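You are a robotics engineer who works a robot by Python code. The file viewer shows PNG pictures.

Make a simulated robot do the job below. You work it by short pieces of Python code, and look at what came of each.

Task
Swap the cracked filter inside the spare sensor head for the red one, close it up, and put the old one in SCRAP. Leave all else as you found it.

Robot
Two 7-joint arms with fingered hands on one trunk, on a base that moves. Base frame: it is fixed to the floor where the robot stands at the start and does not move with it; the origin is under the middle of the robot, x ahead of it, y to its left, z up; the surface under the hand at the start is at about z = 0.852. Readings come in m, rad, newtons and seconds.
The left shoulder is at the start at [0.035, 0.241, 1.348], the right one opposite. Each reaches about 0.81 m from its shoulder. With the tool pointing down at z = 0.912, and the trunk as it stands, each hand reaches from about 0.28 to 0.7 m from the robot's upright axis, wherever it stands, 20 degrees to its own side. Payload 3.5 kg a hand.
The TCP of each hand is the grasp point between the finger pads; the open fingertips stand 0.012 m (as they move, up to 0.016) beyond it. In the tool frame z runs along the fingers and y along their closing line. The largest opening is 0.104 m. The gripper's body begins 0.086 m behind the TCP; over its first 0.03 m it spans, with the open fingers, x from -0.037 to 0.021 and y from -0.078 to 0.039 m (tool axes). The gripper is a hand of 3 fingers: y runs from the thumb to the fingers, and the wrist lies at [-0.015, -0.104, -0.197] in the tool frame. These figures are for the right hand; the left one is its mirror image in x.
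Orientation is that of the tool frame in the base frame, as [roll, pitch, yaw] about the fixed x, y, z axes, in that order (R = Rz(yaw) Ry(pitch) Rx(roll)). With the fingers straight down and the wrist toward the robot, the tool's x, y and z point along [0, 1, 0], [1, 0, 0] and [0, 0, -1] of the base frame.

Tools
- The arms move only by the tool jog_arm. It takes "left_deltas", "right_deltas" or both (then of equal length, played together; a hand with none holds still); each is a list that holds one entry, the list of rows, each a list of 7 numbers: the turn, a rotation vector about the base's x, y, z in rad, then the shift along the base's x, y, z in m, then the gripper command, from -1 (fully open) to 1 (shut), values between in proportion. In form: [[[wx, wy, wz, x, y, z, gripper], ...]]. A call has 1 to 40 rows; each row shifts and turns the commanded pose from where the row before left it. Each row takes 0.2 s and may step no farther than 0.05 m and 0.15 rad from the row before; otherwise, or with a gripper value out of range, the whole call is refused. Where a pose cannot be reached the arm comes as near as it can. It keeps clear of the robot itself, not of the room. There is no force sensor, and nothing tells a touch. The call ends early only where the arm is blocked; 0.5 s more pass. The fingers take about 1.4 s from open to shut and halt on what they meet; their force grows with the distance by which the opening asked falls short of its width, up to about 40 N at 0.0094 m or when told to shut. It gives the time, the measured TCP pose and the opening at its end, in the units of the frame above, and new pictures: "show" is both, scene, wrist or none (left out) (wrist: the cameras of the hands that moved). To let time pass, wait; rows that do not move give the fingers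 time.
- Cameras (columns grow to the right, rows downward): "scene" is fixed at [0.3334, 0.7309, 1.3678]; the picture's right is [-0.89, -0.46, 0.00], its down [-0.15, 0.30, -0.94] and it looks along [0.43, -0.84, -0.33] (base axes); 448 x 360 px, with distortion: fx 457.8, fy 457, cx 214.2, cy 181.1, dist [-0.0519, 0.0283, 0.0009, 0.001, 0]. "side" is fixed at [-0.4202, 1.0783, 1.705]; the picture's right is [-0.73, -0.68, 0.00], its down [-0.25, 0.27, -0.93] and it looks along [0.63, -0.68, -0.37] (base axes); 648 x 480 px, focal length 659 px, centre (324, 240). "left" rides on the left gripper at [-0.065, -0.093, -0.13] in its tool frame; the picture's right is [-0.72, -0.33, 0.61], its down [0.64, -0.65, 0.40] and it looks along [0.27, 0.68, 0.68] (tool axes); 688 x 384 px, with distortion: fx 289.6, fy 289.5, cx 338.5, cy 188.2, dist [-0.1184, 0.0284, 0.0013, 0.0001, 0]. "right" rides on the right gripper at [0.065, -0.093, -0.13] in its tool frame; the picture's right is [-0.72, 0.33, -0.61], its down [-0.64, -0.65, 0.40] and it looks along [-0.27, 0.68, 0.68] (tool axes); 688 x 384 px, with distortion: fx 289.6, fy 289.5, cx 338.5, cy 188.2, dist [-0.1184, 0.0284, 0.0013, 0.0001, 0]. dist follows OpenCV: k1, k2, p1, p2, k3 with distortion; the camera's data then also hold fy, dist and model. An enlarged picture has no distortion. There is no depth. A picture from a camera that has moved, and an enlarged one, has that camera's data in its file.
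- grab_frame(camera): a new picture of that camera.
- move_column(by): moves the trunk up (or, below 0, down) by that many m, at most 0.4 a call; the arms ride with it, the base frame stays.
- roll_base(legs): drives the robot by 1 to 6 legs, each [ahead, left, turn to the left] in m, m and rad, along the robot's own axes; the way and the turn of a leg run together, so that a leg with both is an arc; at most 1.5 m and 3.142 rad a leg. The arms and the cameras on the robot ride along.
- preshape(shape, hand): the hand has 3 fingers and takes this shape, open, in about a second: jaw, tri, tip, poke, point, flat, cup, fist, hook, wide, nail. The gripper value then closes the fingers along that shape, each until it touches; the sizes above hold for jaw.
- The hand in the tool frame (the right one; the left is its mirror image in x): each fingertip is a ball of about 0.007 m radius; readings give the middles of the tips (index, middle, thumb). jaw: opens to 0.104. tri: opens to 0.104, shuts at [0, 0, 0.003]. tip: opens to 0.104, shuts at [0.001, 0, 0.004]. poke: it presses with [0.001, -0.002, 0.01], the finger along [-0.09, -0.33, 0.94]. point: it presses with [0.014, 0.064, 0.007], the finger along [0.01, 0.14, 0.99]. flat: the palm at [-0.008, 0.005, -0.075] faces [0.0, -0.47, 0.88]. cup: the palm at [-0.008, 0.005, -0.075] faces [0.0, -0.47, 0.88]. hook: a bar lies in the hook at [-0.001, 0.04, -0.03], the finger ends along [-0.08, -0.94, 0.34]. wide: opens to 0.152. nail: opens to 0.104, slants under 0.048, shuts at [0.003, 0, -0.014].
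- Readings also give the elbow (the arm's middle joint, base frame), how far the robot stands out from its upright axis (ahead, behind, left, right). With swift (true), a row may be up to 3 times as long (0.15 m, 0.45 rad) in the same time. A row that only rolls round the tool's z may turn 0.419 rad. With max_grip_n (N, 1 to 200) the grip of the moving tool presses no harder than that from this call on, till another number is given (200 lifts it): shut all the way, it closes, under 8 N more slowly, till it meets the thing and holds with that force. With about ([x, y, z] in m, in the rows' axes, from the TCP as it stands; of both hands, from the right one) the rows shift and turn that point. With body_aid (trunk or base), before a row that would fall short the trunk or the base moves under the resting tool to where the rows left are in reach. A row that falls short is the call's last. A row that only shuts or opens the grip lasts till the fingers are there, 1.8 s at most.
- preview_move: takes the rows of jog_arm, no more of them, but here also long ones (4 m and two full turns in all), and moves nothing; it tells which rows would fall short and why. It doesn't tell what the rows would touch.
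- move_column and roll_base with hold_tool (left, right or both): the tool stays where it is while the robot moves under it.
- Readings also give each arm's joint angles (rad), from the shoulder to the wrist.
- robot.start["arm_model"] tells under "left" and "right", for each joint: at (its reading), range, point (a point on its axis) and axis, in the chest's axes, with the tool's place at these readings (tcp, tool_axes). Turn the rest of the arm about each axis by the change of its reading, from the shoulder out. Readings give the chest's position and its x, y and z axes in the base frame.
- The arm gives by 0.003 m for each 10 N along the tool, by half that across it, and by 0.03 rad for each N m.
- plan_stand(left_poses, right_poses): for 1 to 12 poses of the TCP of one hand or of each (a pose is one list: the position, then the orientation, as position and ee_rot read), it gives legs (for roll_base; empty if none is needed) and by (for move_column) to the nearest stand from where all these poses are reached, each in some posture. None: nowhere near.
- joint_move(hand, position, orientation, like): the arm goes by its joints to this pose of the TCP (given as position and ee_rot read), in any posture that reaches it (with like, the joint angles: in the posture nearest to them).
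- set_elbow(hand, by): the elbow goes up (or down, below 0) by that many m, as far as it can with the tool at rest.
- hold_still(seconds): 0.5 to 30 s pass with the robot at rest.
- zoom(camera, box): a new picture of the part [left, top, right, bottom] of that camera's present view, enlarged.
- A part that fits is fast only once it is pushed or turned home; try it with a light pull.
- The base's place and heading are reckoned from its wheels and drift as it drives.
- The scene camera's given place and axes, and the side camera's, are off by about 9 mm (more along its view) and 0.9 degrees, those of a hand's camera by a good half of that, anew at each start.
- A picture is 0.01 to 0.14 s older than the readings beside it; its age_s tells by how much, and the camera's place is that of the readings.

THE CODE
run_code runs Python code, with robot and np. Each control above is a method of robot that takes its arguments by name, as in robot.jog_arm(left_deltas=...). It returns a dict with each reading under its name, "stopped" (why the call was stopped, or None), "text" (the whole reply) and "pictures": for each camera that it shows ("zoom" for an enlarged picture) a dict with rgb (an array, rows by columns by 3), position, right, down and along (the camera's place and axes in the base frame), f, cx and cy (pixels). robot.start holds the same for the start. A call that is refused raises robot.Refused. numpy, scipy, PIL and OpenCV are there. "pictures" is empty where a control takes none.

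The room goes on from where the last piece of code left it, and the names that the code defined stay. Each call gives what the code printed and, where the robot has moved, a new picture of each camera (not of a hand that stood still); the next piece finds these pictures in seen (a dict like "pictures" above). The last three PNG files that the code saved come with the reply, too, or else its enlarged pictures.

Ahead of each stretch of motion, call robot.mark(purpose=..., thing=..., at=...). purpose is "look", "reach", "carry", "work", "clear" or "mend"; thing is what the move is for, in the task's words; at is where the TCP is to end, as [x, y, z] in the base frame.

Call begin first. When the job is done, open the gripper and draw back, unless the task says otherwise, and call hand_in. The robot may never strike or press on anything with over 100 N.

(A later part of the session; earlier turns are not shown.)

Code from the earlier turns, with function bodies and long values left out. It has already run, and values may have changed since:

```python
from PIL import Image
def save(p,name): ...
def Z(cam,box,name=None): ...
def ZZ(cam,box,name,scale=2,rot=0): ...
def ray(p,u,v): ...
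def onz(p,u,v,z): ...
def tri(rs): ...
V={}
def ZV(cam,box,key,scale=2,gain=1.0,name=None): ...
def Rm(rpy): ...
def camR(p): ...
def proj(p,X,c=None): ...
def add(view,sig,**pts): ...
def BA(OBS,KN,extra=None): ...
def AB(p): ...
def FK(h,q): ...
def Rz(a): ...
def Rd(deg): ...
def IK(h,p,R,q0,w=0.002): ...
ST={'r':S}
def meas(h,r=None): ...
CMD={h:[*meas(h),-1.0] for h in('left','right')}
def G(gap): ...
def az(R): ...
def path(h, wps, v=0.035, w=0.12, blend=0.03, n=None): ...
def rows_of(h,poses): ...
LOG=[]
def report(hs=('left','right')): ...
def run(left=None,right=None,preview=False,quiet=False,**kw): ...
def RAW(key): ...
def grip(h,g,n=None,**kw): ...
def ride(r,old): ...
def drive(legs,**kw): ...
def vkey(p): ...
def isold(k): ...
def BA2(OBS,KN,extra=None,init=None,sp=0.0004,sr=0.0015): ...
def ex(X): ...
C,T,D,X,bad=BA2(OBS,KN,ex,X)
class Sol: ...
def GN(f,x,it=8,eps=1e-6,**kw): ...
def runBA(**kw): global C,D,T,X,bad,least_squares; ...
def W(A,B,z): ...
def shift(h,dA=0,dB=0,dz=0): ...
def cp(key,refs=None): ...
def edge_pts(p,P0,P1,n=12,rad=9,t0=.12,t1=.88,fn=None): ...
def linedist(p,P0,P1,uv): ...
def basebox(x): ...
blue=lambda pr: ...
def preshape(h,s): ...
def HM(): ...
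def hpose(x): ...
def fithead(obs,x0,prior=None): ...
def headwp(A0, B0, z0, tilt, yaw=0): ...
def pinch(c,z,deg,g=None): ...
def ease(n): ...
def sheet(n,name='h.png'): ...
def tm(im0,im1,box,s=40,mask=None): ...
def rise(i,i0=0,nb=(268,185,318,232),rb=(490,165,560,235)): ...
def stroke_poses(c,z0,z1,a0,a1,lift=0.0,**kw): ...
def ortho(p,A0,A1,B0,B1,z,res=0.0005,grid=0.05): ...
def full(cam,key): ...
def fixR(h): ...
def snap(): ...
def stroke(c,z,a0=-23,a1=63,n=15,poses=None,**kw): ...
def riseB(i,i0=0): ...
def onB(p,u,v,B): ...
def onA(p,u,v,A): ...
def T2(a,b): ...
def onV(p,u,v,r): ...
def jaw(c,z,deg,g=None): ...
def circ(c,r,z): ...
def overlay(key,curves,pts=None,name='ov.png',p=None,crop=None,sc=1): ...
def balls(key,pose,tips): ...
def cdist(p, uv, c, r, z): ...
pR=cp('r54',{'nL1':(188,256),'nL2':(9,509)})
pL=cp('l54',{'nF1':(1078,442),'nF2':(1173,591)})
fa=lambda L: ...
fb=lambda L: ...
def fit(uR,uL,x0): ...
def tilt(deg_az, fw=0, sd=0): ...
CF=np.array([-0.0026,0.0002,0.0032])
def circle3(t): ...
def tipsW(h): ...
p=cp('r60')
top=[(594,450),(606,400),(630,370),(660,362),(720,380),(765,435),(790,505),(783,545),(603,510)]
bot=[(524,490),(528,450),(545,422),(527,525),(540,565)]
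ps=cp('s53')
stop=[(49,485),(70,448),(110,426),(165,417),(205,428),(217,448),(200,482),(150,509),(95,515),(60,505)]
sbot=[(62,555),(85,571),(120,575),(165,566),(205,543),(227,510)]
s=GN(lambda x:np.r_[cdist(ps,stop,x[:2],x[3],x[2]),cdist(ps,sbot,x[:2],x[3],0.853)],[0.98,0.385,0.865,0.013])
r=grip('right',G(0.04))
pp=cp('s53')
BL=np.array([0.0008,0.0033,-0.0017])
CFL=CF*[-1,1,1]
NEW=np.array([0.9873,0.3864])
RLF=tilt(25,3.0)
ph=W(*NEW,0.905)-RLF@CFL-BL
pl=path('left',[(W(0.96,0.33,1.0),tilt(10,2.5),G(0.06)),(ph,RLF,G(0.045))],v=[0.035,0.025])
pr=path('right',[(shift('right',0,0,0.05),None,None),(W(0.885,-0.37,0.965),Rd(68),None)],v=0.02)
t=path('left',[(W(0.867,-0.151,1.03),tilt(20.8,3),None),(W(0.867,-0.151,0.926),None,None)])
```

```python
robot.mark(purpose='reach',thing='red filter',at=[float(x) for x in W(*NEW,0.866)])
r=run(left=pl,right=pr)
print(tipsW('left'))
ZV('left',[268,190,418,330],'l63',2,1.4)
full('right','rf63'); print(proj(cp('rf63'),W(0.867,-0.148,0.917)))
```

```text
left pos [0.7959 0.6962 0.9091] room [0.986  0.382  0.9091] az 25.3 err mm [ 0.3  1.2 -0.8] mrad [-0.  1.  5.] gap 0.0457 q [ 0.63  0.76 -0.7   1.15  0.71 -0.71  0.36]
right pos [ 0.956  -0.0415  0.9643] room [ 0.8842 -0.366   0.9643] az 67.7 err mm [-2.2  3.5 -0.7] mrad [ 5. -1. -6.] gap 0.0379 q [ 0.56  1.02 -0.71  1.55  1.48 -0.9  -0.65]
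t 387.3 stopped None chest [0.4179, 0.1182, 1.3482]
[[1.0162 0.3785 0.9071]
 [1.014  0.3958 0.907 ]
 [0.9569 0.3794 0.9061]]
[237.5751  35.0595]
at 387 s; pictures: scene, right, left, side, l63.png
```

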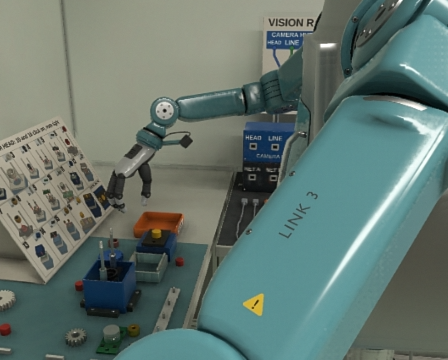

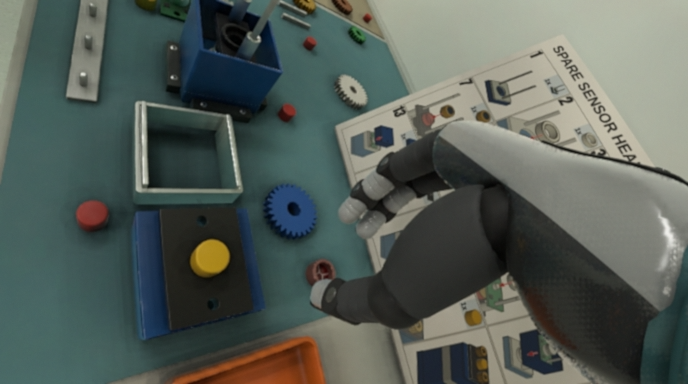

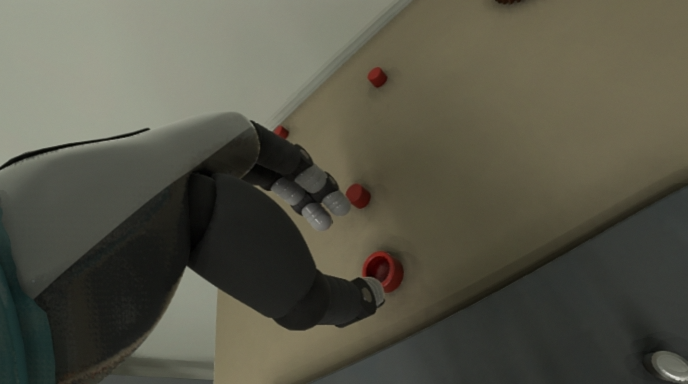

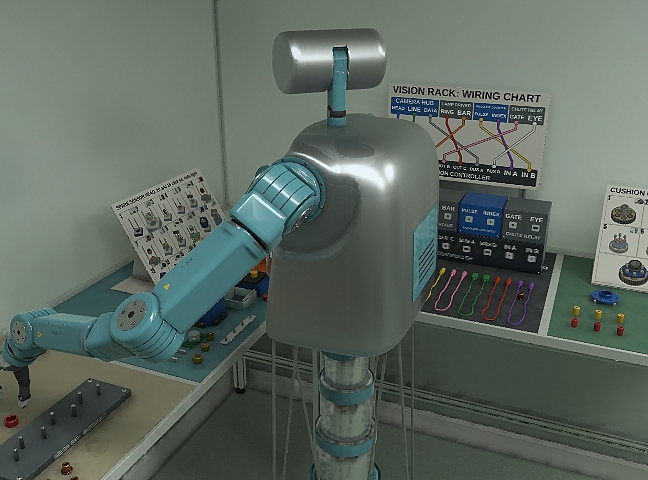

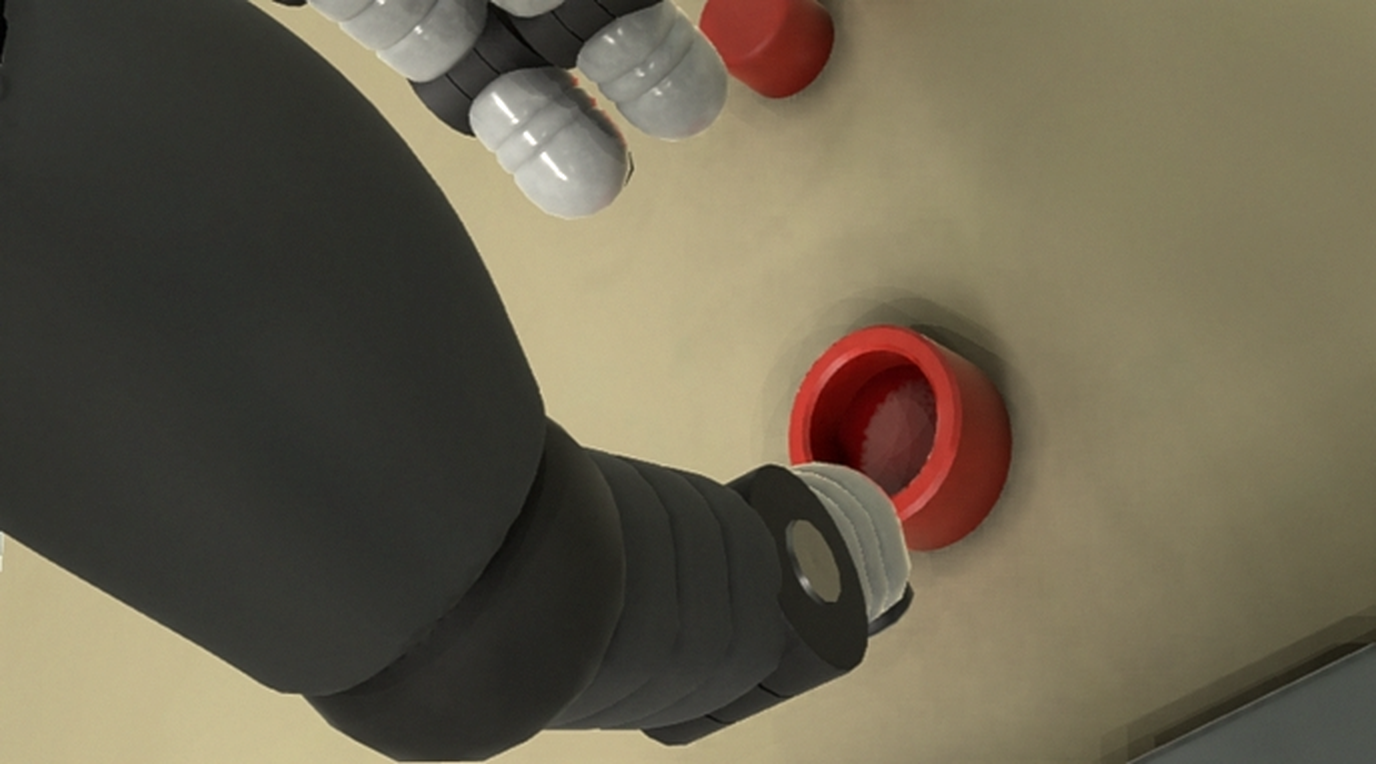

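```python
p=cp('l63')
top=[(789,435),(798,390),(830,347),(880,324),(925,336),(955,380),(958,440),(940,485),(905,520)]
bot=[(1011,435),(1003,395),(1003,485),(975,527),(935,549),(985,370)]
s=GN(lambda x:np.r_[cdist(p,top,x[:2],0.013,x[2]),cdist(p,bot,x[:2],0.013,x[3])],[0.987,0.386,0.865,0.853]); print(s.x.round(4),s.fun.round(1))
s=GN(lambda x:np.r_[cdist(p,top,x[:2],x[2],0.865),cdist(p,bot,x[:2],x[2],0.853)],[0.987,0.386,0.013]); print(s.x.round(4),s.fun.round(1))
print('cap',AB(onz(p,775,55,0.853)))
ZV('right',[190,0,290,80],'r63',2,1.6)
ZV('side',[0,370,80,450],'s63',1,1.3)
```

```text
[0.9881 0.3897 0.8654 0.8528] [-0.5  0.3 -1.  -0.1  0.1 -1.4 -1.1 -0.2  1.4 -0.7  1.6 -0.7 -0.3  0.4  1.8]
[0.9882 0.3898 0.0131] [-0.4  0.5 -0.8 -0.2 -0.4 -2.3 -2.2 -1.4  0.2  0.5  2.3  0.6  0.7  0.8  1.8]
cap [1.0607 0.3897 0.853 ]
at 387 s; pictures: r63.png, s63.png
```

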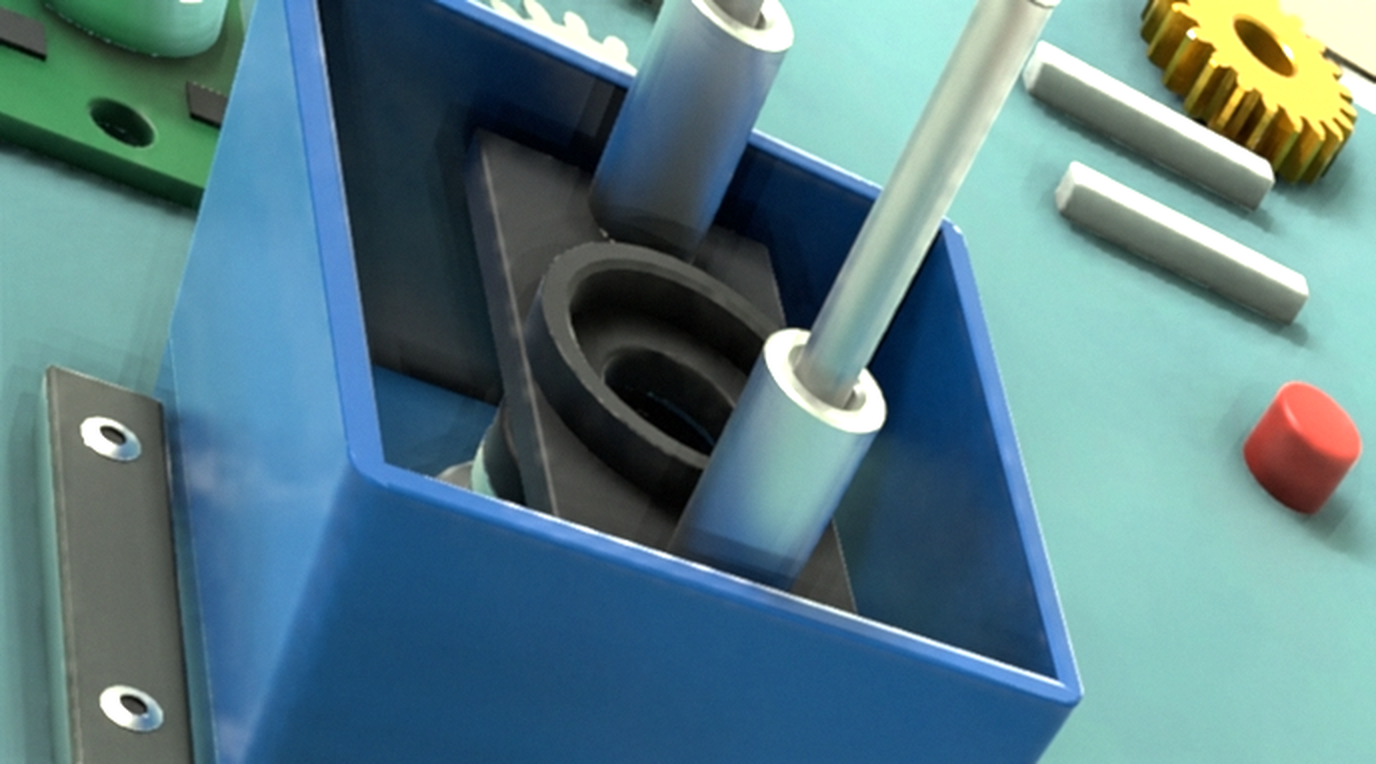

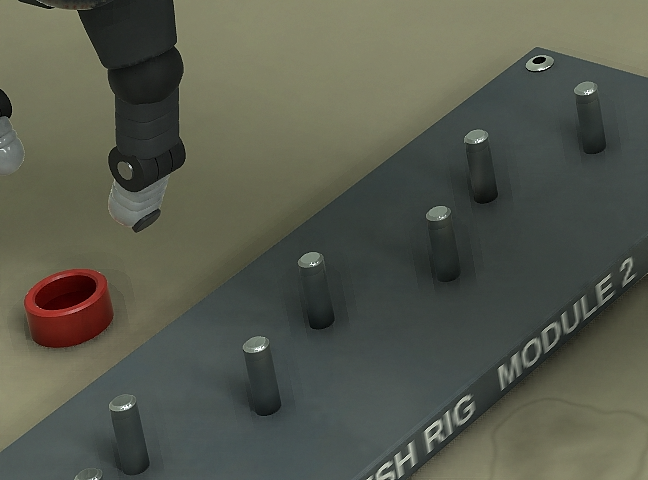

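```python
NEW=np.array([0.9881,0.3897]); BL=np.array([0.0003,0.0014,-0.001]); RLF=tilt(25,2.0)
pg=W(*NEW,0.863)-RLF@CFL-BL
robot.mark(purpose='reach',thing='red filter',at=[float(x) for x in pg])
r=run(left=path('left',[(pg+[0,0,0.018],RLF,G(0.038)),(pg,None,G(0.036))],v=[0.014,0.008]))
print(tipsW('left'))
ZV('left',[268,170,418,300],'l64',2,1.4)
ZV('side',[0,390,50,440],'s64',1,1.3)
```

```text
left pos [0.796  0.7019 0.8658] room [0.9881 0.3873 0.8658] az 25.2 err mm [ 0.3  1.6 -1.4] mrad [-1.  1.  3.] gap 0.0348 q [ 0.67  0.67 -0.72  0.92  0.78 -0.6   0.22]
t 388.9 stopped None chest [0.4179, 0.1181, 1.3482]
[[1.0132 0.384  0.8617]
 [1.0119 0.4007 0.8626]
 [0.9631 0.3851 0.8619]]
at 389 s; pictures: scene, left, side, l64.png, s64.png
```

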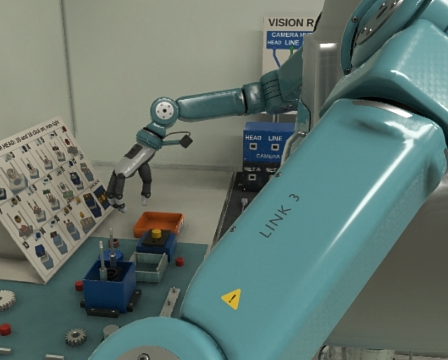

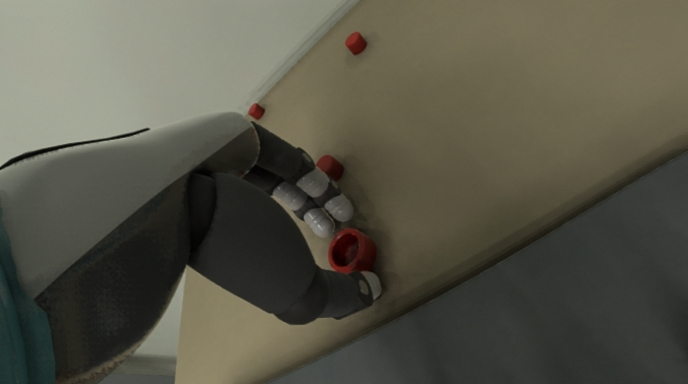

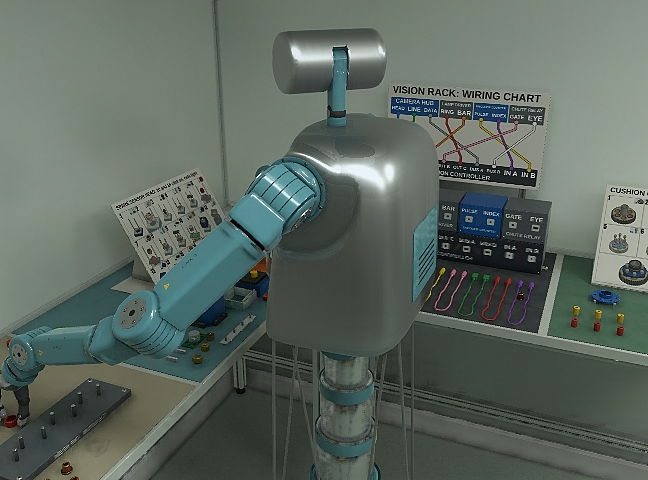

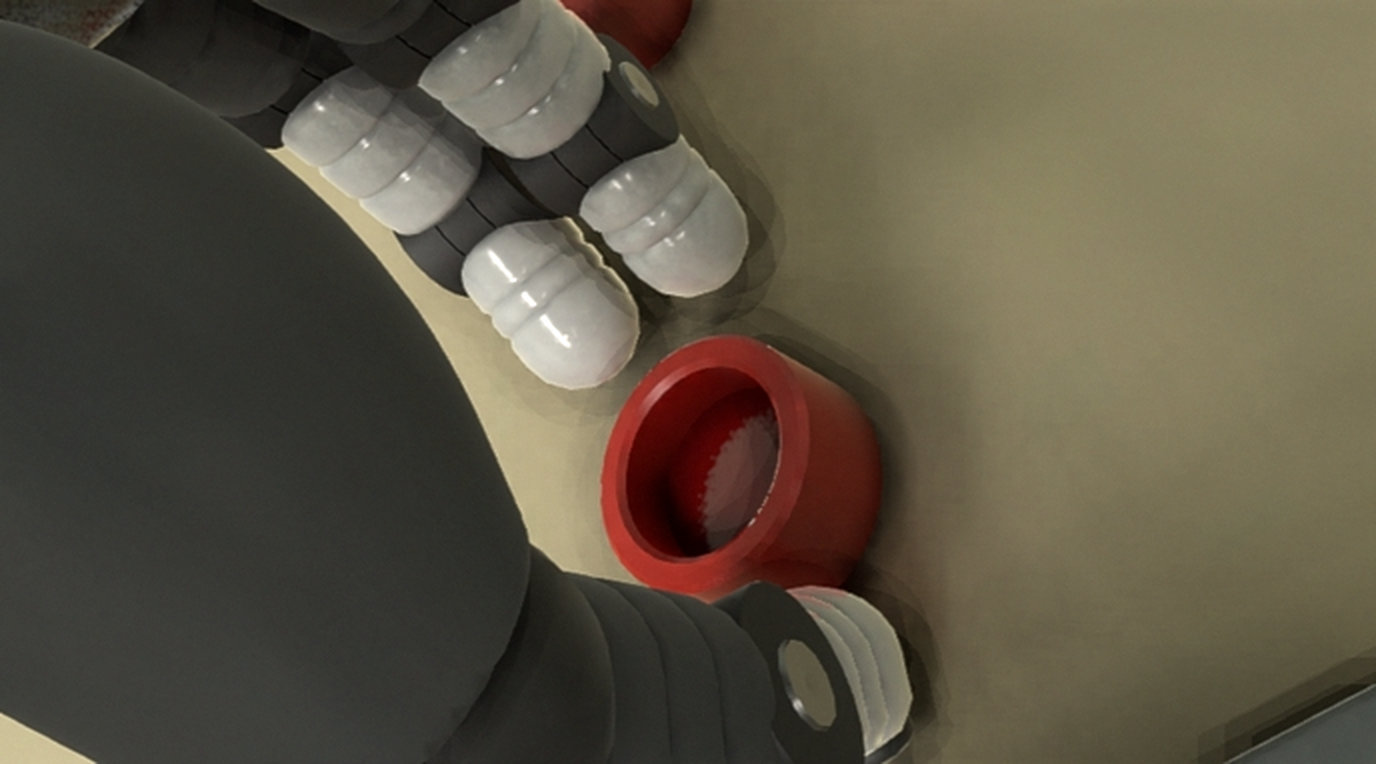

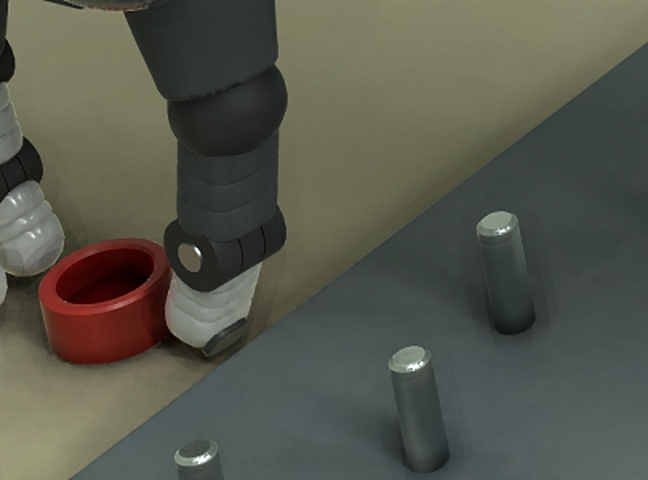

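```python
p=cp('l64')
top=[(601,490),(612,425),(650,370),(700,340),(745,336),(790,365),(809,420),(798,490),(765,548),(715,585),(660,590),(620,555)]
bot=[(882,480),(872,432),(872,530),(850,575)]
s=GN(lambda x:np.r_[cdist(p,top,x[:2],0.013,x[2]),cdist(p,bot,x[:2],0.013,x[3])],[0.987,0.386,0.865,0.853]); print(s.x.round(4),s.fun.round(1))
P,R=meas('left'); print(R.T@(W(*s.x[:3])-P))
p=cp('r60'); 
r_=[l for l in LOG if abs(l['clock']-380.9)<0.06][0]; P,R=meas('right',r_); print(R.T@(W(0.9408,-0.3688,0.8726)-P))
```

```text
[0.9888 0.3914 0.8659 0.8531] [-0.3  2.3  0.6 -1.5 -0.1  1.6  1.2 -0.9 -0.6 -0.3  1.1 -2.3 -0.1 -2.5 -0.4  1.9]
[ 0.004   0.0011 -0.0001]
[-0.0035  0.0011  0.0028]
at 389 s; pictures: none, as the robot has not moved
```

```python
ps=path('left',[(shift('left',0.0005,0.001,0.002),None,G(0.030))],v=0.003)
r=run(left=ps+[(ps[-1][0],ps[-1][1],1.0)],max_grip_n=4)
print(tipsW('left'),circle3(tipsW('left')))
ZV('left',[268,170,418,300],'l65',2,1.4)
robot.mark(purpose='carry',thing='red filter',at=[float(x) for x in W(0.867,-0.151,0.926)])
r=run(left=path('left',[(shift('left',0,0,0.03),None,None)],v=0.01))
print(tipsW('left'),circle3(tipsW('left')))
ZV('left',[268,170,418,300],'l66',2,1.4)
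```

```text
left pos [0.7955 0.7031 0.8676] room [0.988  0.3886 0.8676] az 25.2 err mm [-0.4  1.7 -1.6] mrad [-1.  1.  3.] gap 0.02 q [ 0.67  0.67 -0.72  0.93  0.78 -0.6   0.22]
t 390.6 stopped None chest [0.4179, 0.1181, 1.3482]
[[1.0047 0.384  0.8643]
 [1.0021 0.4011 0.8634]
 [0.9682 0.3868 0.8643]] (array([0.9868, 0.39  ]), np.float64(0.0189))
left pos [0.7963 0.7032 0.8981] room [0.9888 0.3884 0.8981] az 25.2 err mm [ 0.4  1.8 -1.1] mrad [1. 1. 3.] gap 0.0196 q [ 0.67  0.75 -0.74  1.06  0.77 -0.68  0.31]
t 392.0 stopped None chest [0.418, 0.1182, 1.3479]
[[1.0055 0.3838 0.8949]
 [1.0034 0.4012 0.8949]
 [0.969  0.3867 0.8948]] (array([0.9877, 0.3905]), np.float64(0.019))
at 392 s; pictures: scene, left, side, l65.png, l66.png
```

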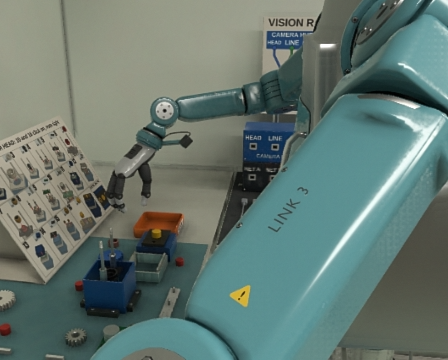

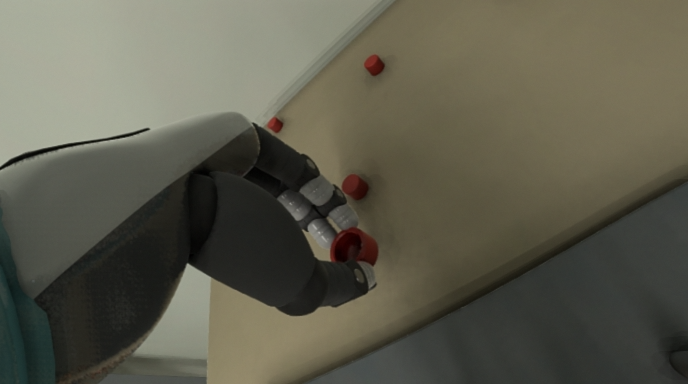

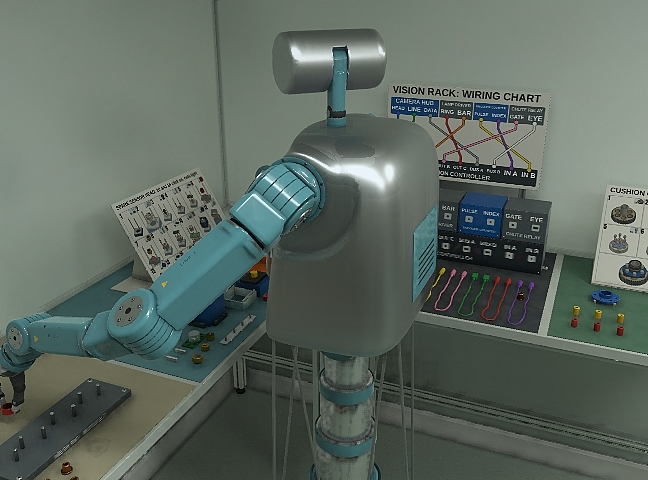

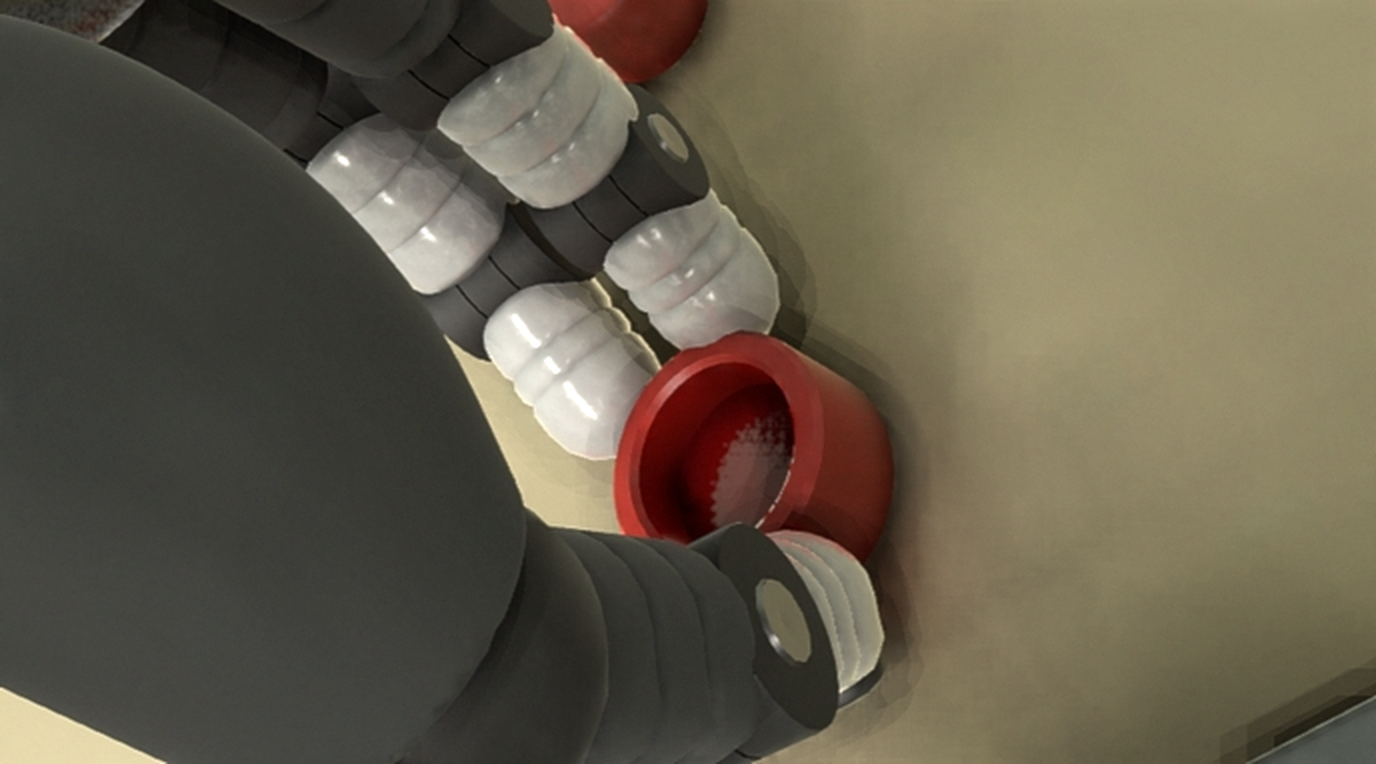

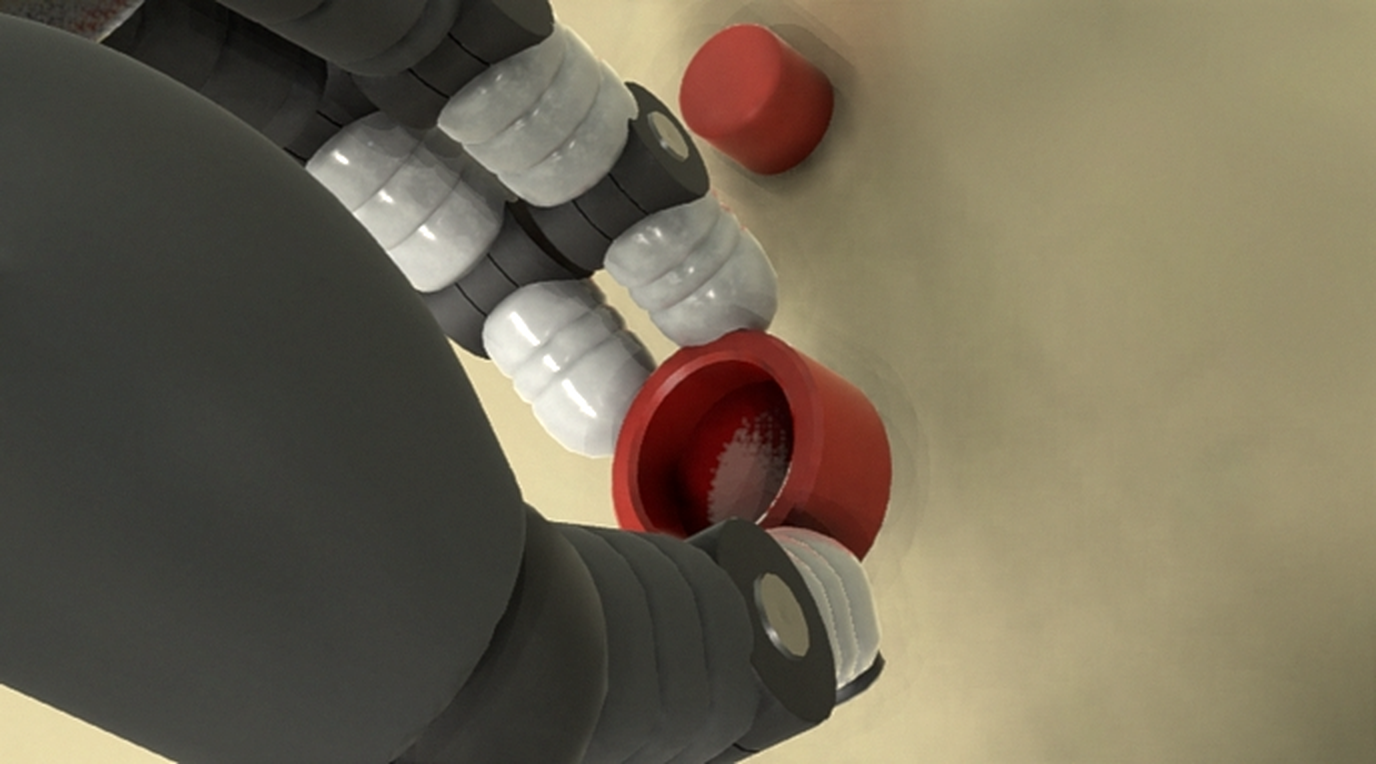

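```python
RLI=tilt(20.5,2.0); CNL=np.array([0.0025,-0.0003,0.002]); SEAT=np.array([0.8673,-0.1483])
BL=np.array([0.0006,0.0028,-0.0014])
pi_=W(*SEAT,0.958)-RLI@CNL-BL
wps=[(W(0.975,0.34,0.975),None,None),(W(0.90,0.0,1.04),RLI,None),(pi_+[0,0,0.08],None,None),(pi_+[0,0,0.06],None,None),(pi_,None,None)]
ps=path('left',wps,v=[0.03,0.04,0.03,0.01,0.015])
print(np.array([AB(p[0]) for p in ps]).round(3))
run(left=ps,preview=True)
r=run(left=ps); print(r['left_elbow'])
print(tipsW('left'),circle3(tipsW('left')))
ZV('left',[288,180,438,310],'l67',2,1.5)
ZV('right',[190,0,290,80],'r67',2,1.6)
```

```text
[[ 0.986  0.382  0.907]
 [ 0.983  0.368  0.929]
 [ 0.979  0.353  0.954]
 [ 0.973  0.331  0.973]
 [ 0.965  0.296  0.983]
 [ 0.957  0.258  0.991]
 [ 0.949  0.22   0.998]
 [ 0.94   0.182  1.005]
 [ 0.932  0.145  1.012]
 [ 0.924  0.107  1.02 ]
 [ 0.915  0.069  1.027]
 [ 0.907  0.031  1.034]
 [ 0.899 -0.004  1.039]
 [ 0.892 -0.034  1.04 ]
 [ 0.886 -0.063  1.041]
 [ 0.88  -0.092  1.041]
 [ 0.873 -0.121  1.041]
 [ 0.868 -0.145  1.04 ]
 [ 0.866 -0.153  1.033]
 [ 0.866 -0.153  1.022]
 [ 0.866 -0.153  1.009]
 [ 0.866 -0.153  0.994]
 [ 0.866 -0.153  0.979]
 [ 0.866 -0.153  0.966]
 [ 0.866 -0.153  0.961]]
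25 rows: every row is in reach
left fingertips at the last pose, as now bent (base frame): [[0.883, 0.154, 0.956], [0.877, 0.17, 0.956], [0.847, 0.147, 0.956]]
left pos [0.8659 0.1543 0.9596] room [ 0.8665 -0.1512  0.9596] az 20.5 err mm [-0.3  2.1 -1.8] mrad [-3.  1.  0.] gap 0.0196 q [ 1.   -0.15 -1.51  1.29  0.26 -1.46  1.48]
t 397.2 stopped None chest [0.418, 0.1182, 1.3474]
[0.6045, 0.3657, 1.179]
[[ 0.8827 -0.1571  0.9563]
 [ 0.8815 -0.1399  0.9561]
 [ 0.8476 -0.1509  0.9559]] (array([ 0.8659, -0.1496]), np.float64(0.0184))
at 397 s; pictures: scene, left, side, l67.png, r67.png
```

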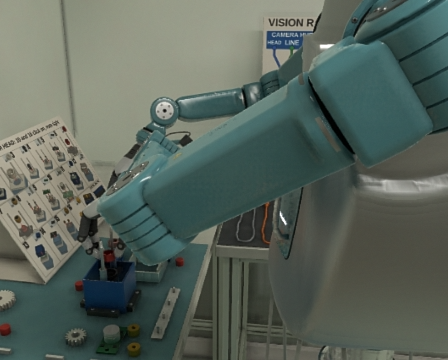

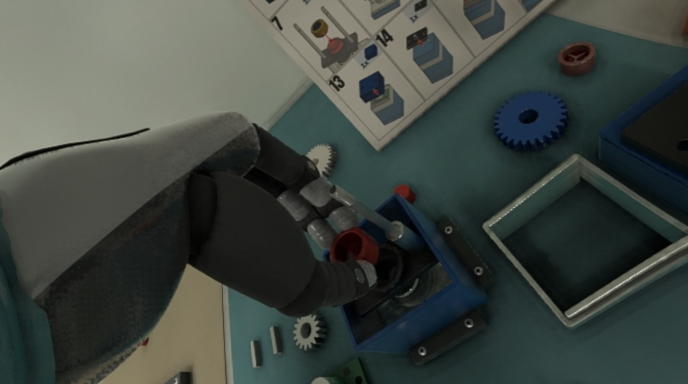

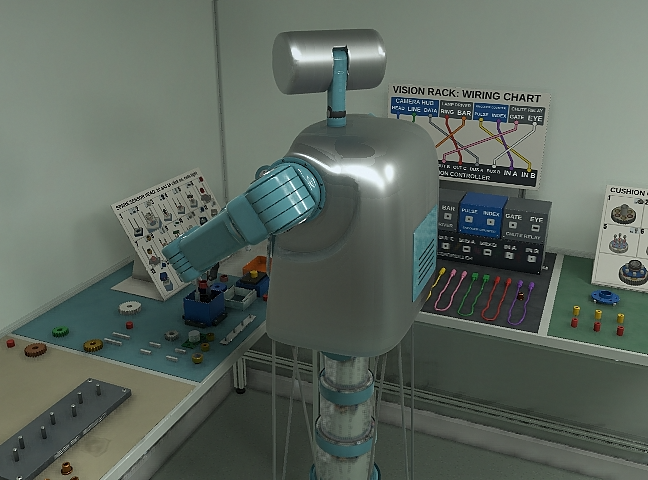

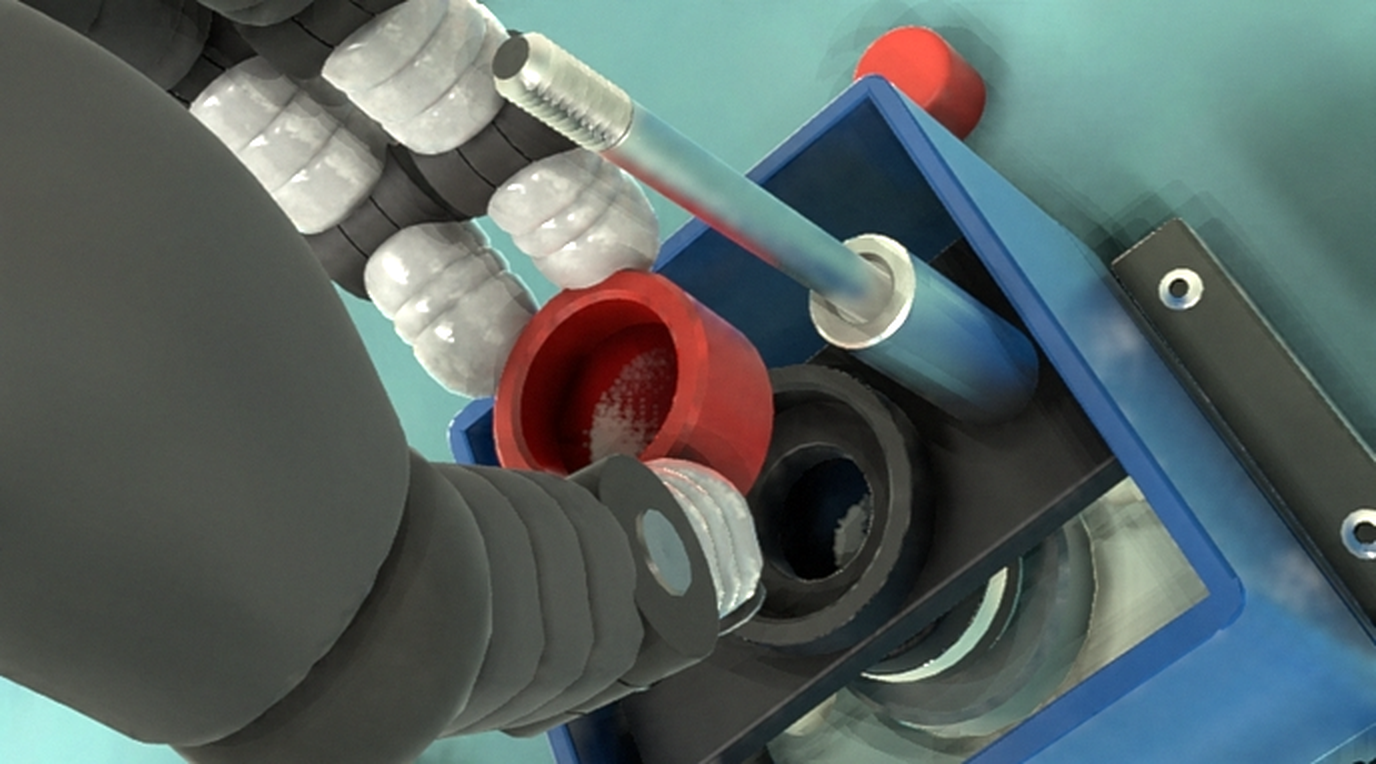

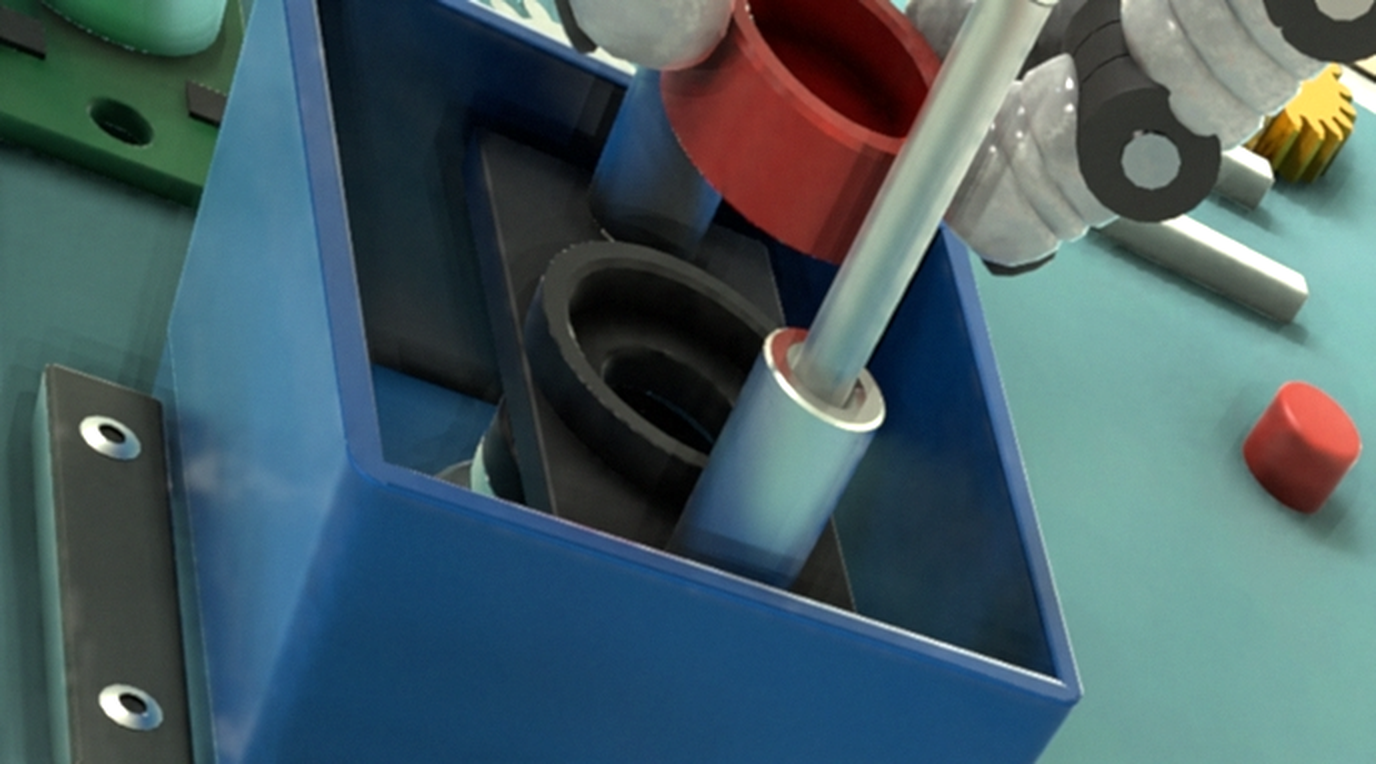

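```python
for n in ['nF1','nF2','nR1','nR2']:
    print(n,proj(cp('r67'),X[n]).round(0),proj(cp('l67'),X[n]).round(0))
Image.fromarray(np.clip(V['l67']['rgb']*1.5,0,255).astype(np.uint8)).crop((470,240,970,690)).resize((1000,900),Image.LANCZOS).save('a.png')
Image.fromarray(np.clip(V['r67']['rgb']*1.3,0,255).astype(np.uint8)).crop((480,0,980,520)).resize((1000,1040),Image.LANCZOS).save('b.png')
```

```text
nF1 [122. 701.] [1341.  847.]
nF2 [102. 431.] [1059. 1012.]
nR1 [ 742. 1019.] [1197.  285.]
nR2 [399. 946.] [1387.  530.]
at 397 s; pictures: a.png, b.png
```

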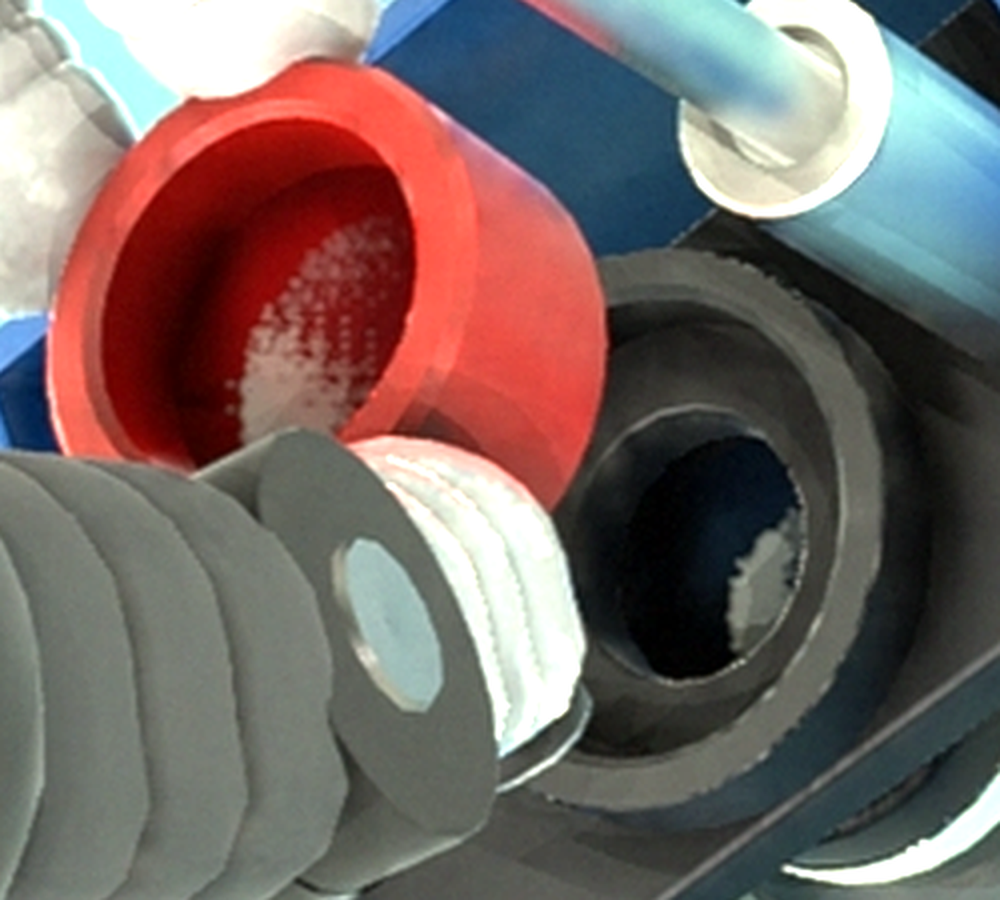

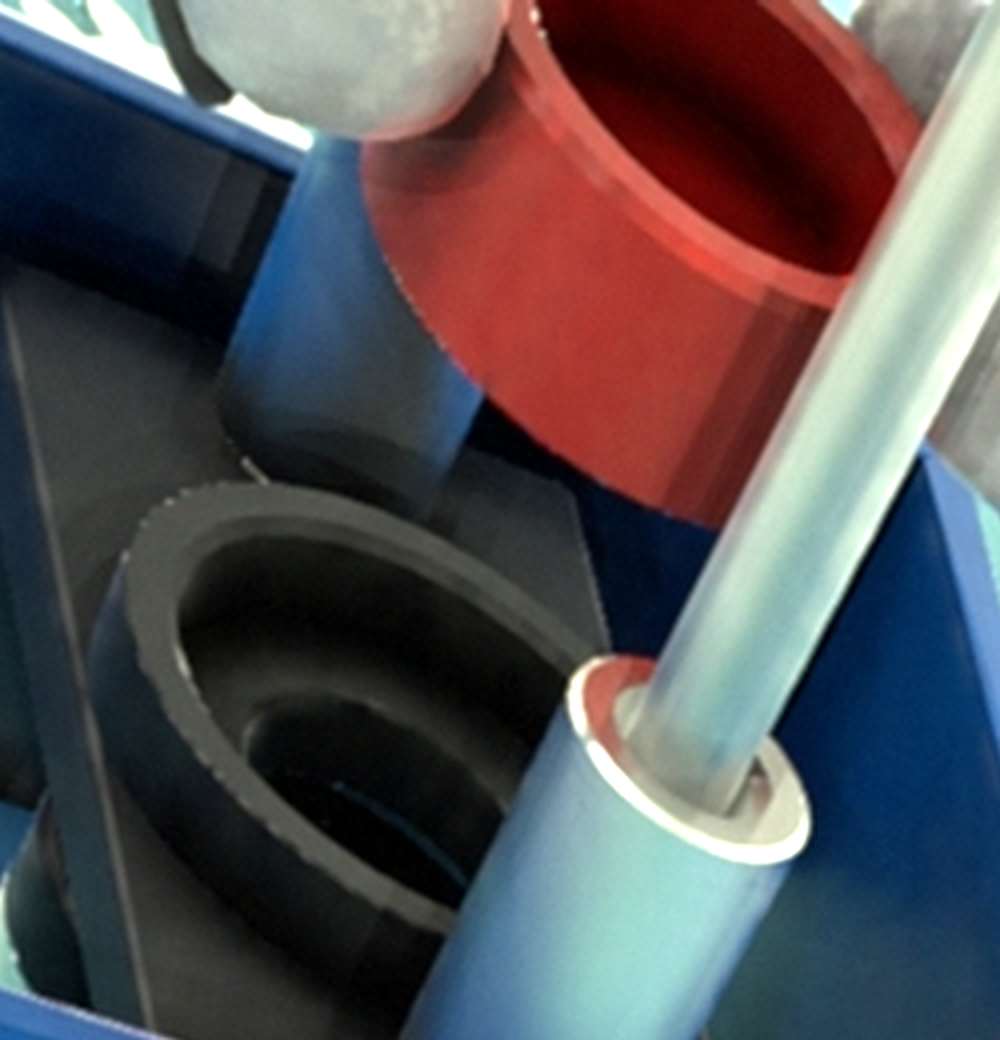

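```python
fa=lambda L:[(470+u/2,240+v/2) for u,v in L]; fb=lambda L:[(480+u/2,v/2) for u,v in L]
seatL=fa([(610,258),(680,249),(760,275),(830,335),(875,430),(882,530),(850,640),(790,735),(700,795),(620,811),(550,798)])
seatiL=fa([(610,305),(690,300),(770,340),(825,420),(838,520),(810,625),(750,710),(660,755),(590,755)])
seatR=fb([(128,570),(145,520),(220,484),(330,495),(450,545),(560,615),(135,650),(190,745),(270,830),(380,905)])
seatiR=fb([(180,610),(200,560),(260,535),(360,550),(470,600),(570,675),(195,690),(260,770),(350,850),(450,908)])
ftopL=fa([(48,370),(68,260),(125,160),(230,85),(320,60),(420,95),(470,180),(478,280),(450,370),(62,440)])
fbotL=fa([(608,330),(595,260),(597,410),(560,500)])
ftopR=fb([(512,60),(560,140),(650,225),(760,290),(830,308),(850,40),(920,125)])
fbotR=fb([(362,170),(385,260),(440,345),(530,435),(630,495),(715,527)])
def both():
    a=GN(lambda x:np.r_[cdist(pL,seatL,x[:2],x[3],x[2]),cdist(pR,seatR,x[:2],x[3],x[2]),cdist(pL,seatiL,x[:2],x[4],x[2]),cdist(pR,seatiR,x[:2],x[4],x[2])],[0.867,-0.148,0.9167,0.0165,0.0137]); print('seat',a.x.round(4),np.abs(a.fun).max().round(1))
    b=GN(lambda x:np.r_[cdist(pL,ftopL,x[:2],x[3],x[2]),cdist(pR,ftopR,x[:2],x[3],x[2]),cdist(pL,fbotL,x[4:6],x[3],x[6]),cdist(pR,fbotR,x[4:6],x[3],x[6])],[0.867,-0.148,0.957,0.013,0.867,-0.148,0.945]); print('filter',b.x.round(4),np.abs(b.fun).max().round(1))
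pR=cp('r67'); pL=cp('l67'); both()
pR=cp('r67',{'nF1':(131,708),'nF2':(110,438)}); pL=cp('l67',{'nR1':(1181,288),'nR2':(1364,533)}); both()
for p,sp,ft,fb_ in((pL,seatL,ftopL,fbotL),(pR,seatR,ftopR,fbotR)):
    a=GN(lambda x:cdist(p,sp,x[:2],x[2],0.9167),[0.867,-0.148,0.0165]); 
    b=GN(lambda x:np.r_[cdist(p,ft,x[:2],0.013,x[2]),cdist(p,fb_,x[:2],0.013,x[2]-0.0117)],[0.867,-0.148,0.957]); print(a.x.round(4),b.x.round(4))
```

```text
seat [ 0.8702 -0.1447  0.9137  0.0167  0.0137] 3.8
filter [ 0.8685 -0.1479  0.9561  0.0136  0.8694 -0.1471  0.9424] 6.8
r67 refit [ 0.0009 -0.0011  0.0001 -0.0003 -0.0002 -0.0003] 0.7
l67 refit [ 0.0003  0.0021 -0.0009  0.0016 -0.0003 -0.0005] 3.1
seat [ 0.8676 -0.148   0.9166  0.0163  0.0134] 4.7
filter [ 0.8657 -0.1514  0.9586  0.0132  0.8668 -0.1507  0.945 ] 8.3
[ 0.8675 -0.1479  0.0163] [ 0.8646 -0.152   0.9599]
[ 0.8681 -0.1479  0.0166] [ 0.8622 -0.1627  0.9646]
at 397 s; pictures: none, as the robot has not moved
```

```python
r=run(left=path('left',[(shift('left',0.0018,0.003,-0.012),None,None),(shift('left',0.0018,0.003,-0.026),None,None)],v=0.006))
print(tipsW('left'),circle3(tipsW('left')))
ZV('left',[288,180,438,310],'l68',2,1.9)
ZV('right',[190,0,290,80],'r68',2,1.9)
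```

```text
left pos [0.8663 0.1573 0.9327] room [ 0.8679 -0.1485  0.9327] az 20.5 err mm [-0.6  1.6 -2.7] mrad [-3.  1.  0.] gap 0.0195 q [ 0.97 -0.15 -1.55  1.22  0.25 -1.39  1.51]
t 399.0 stopped None chest [0.418, 0.1181, 1.3479]
[[ 0.8841 -0.1544  0.9294]
 [ 0.8829 -0.1372  0.9292]
 [ 0.848  -0.1485  0.9298]] (array([ 0.8668, -0.147 ]), np.float64(0.0188))
at 399 s; pictures: scene, left, side, l68.png, r68.png
```

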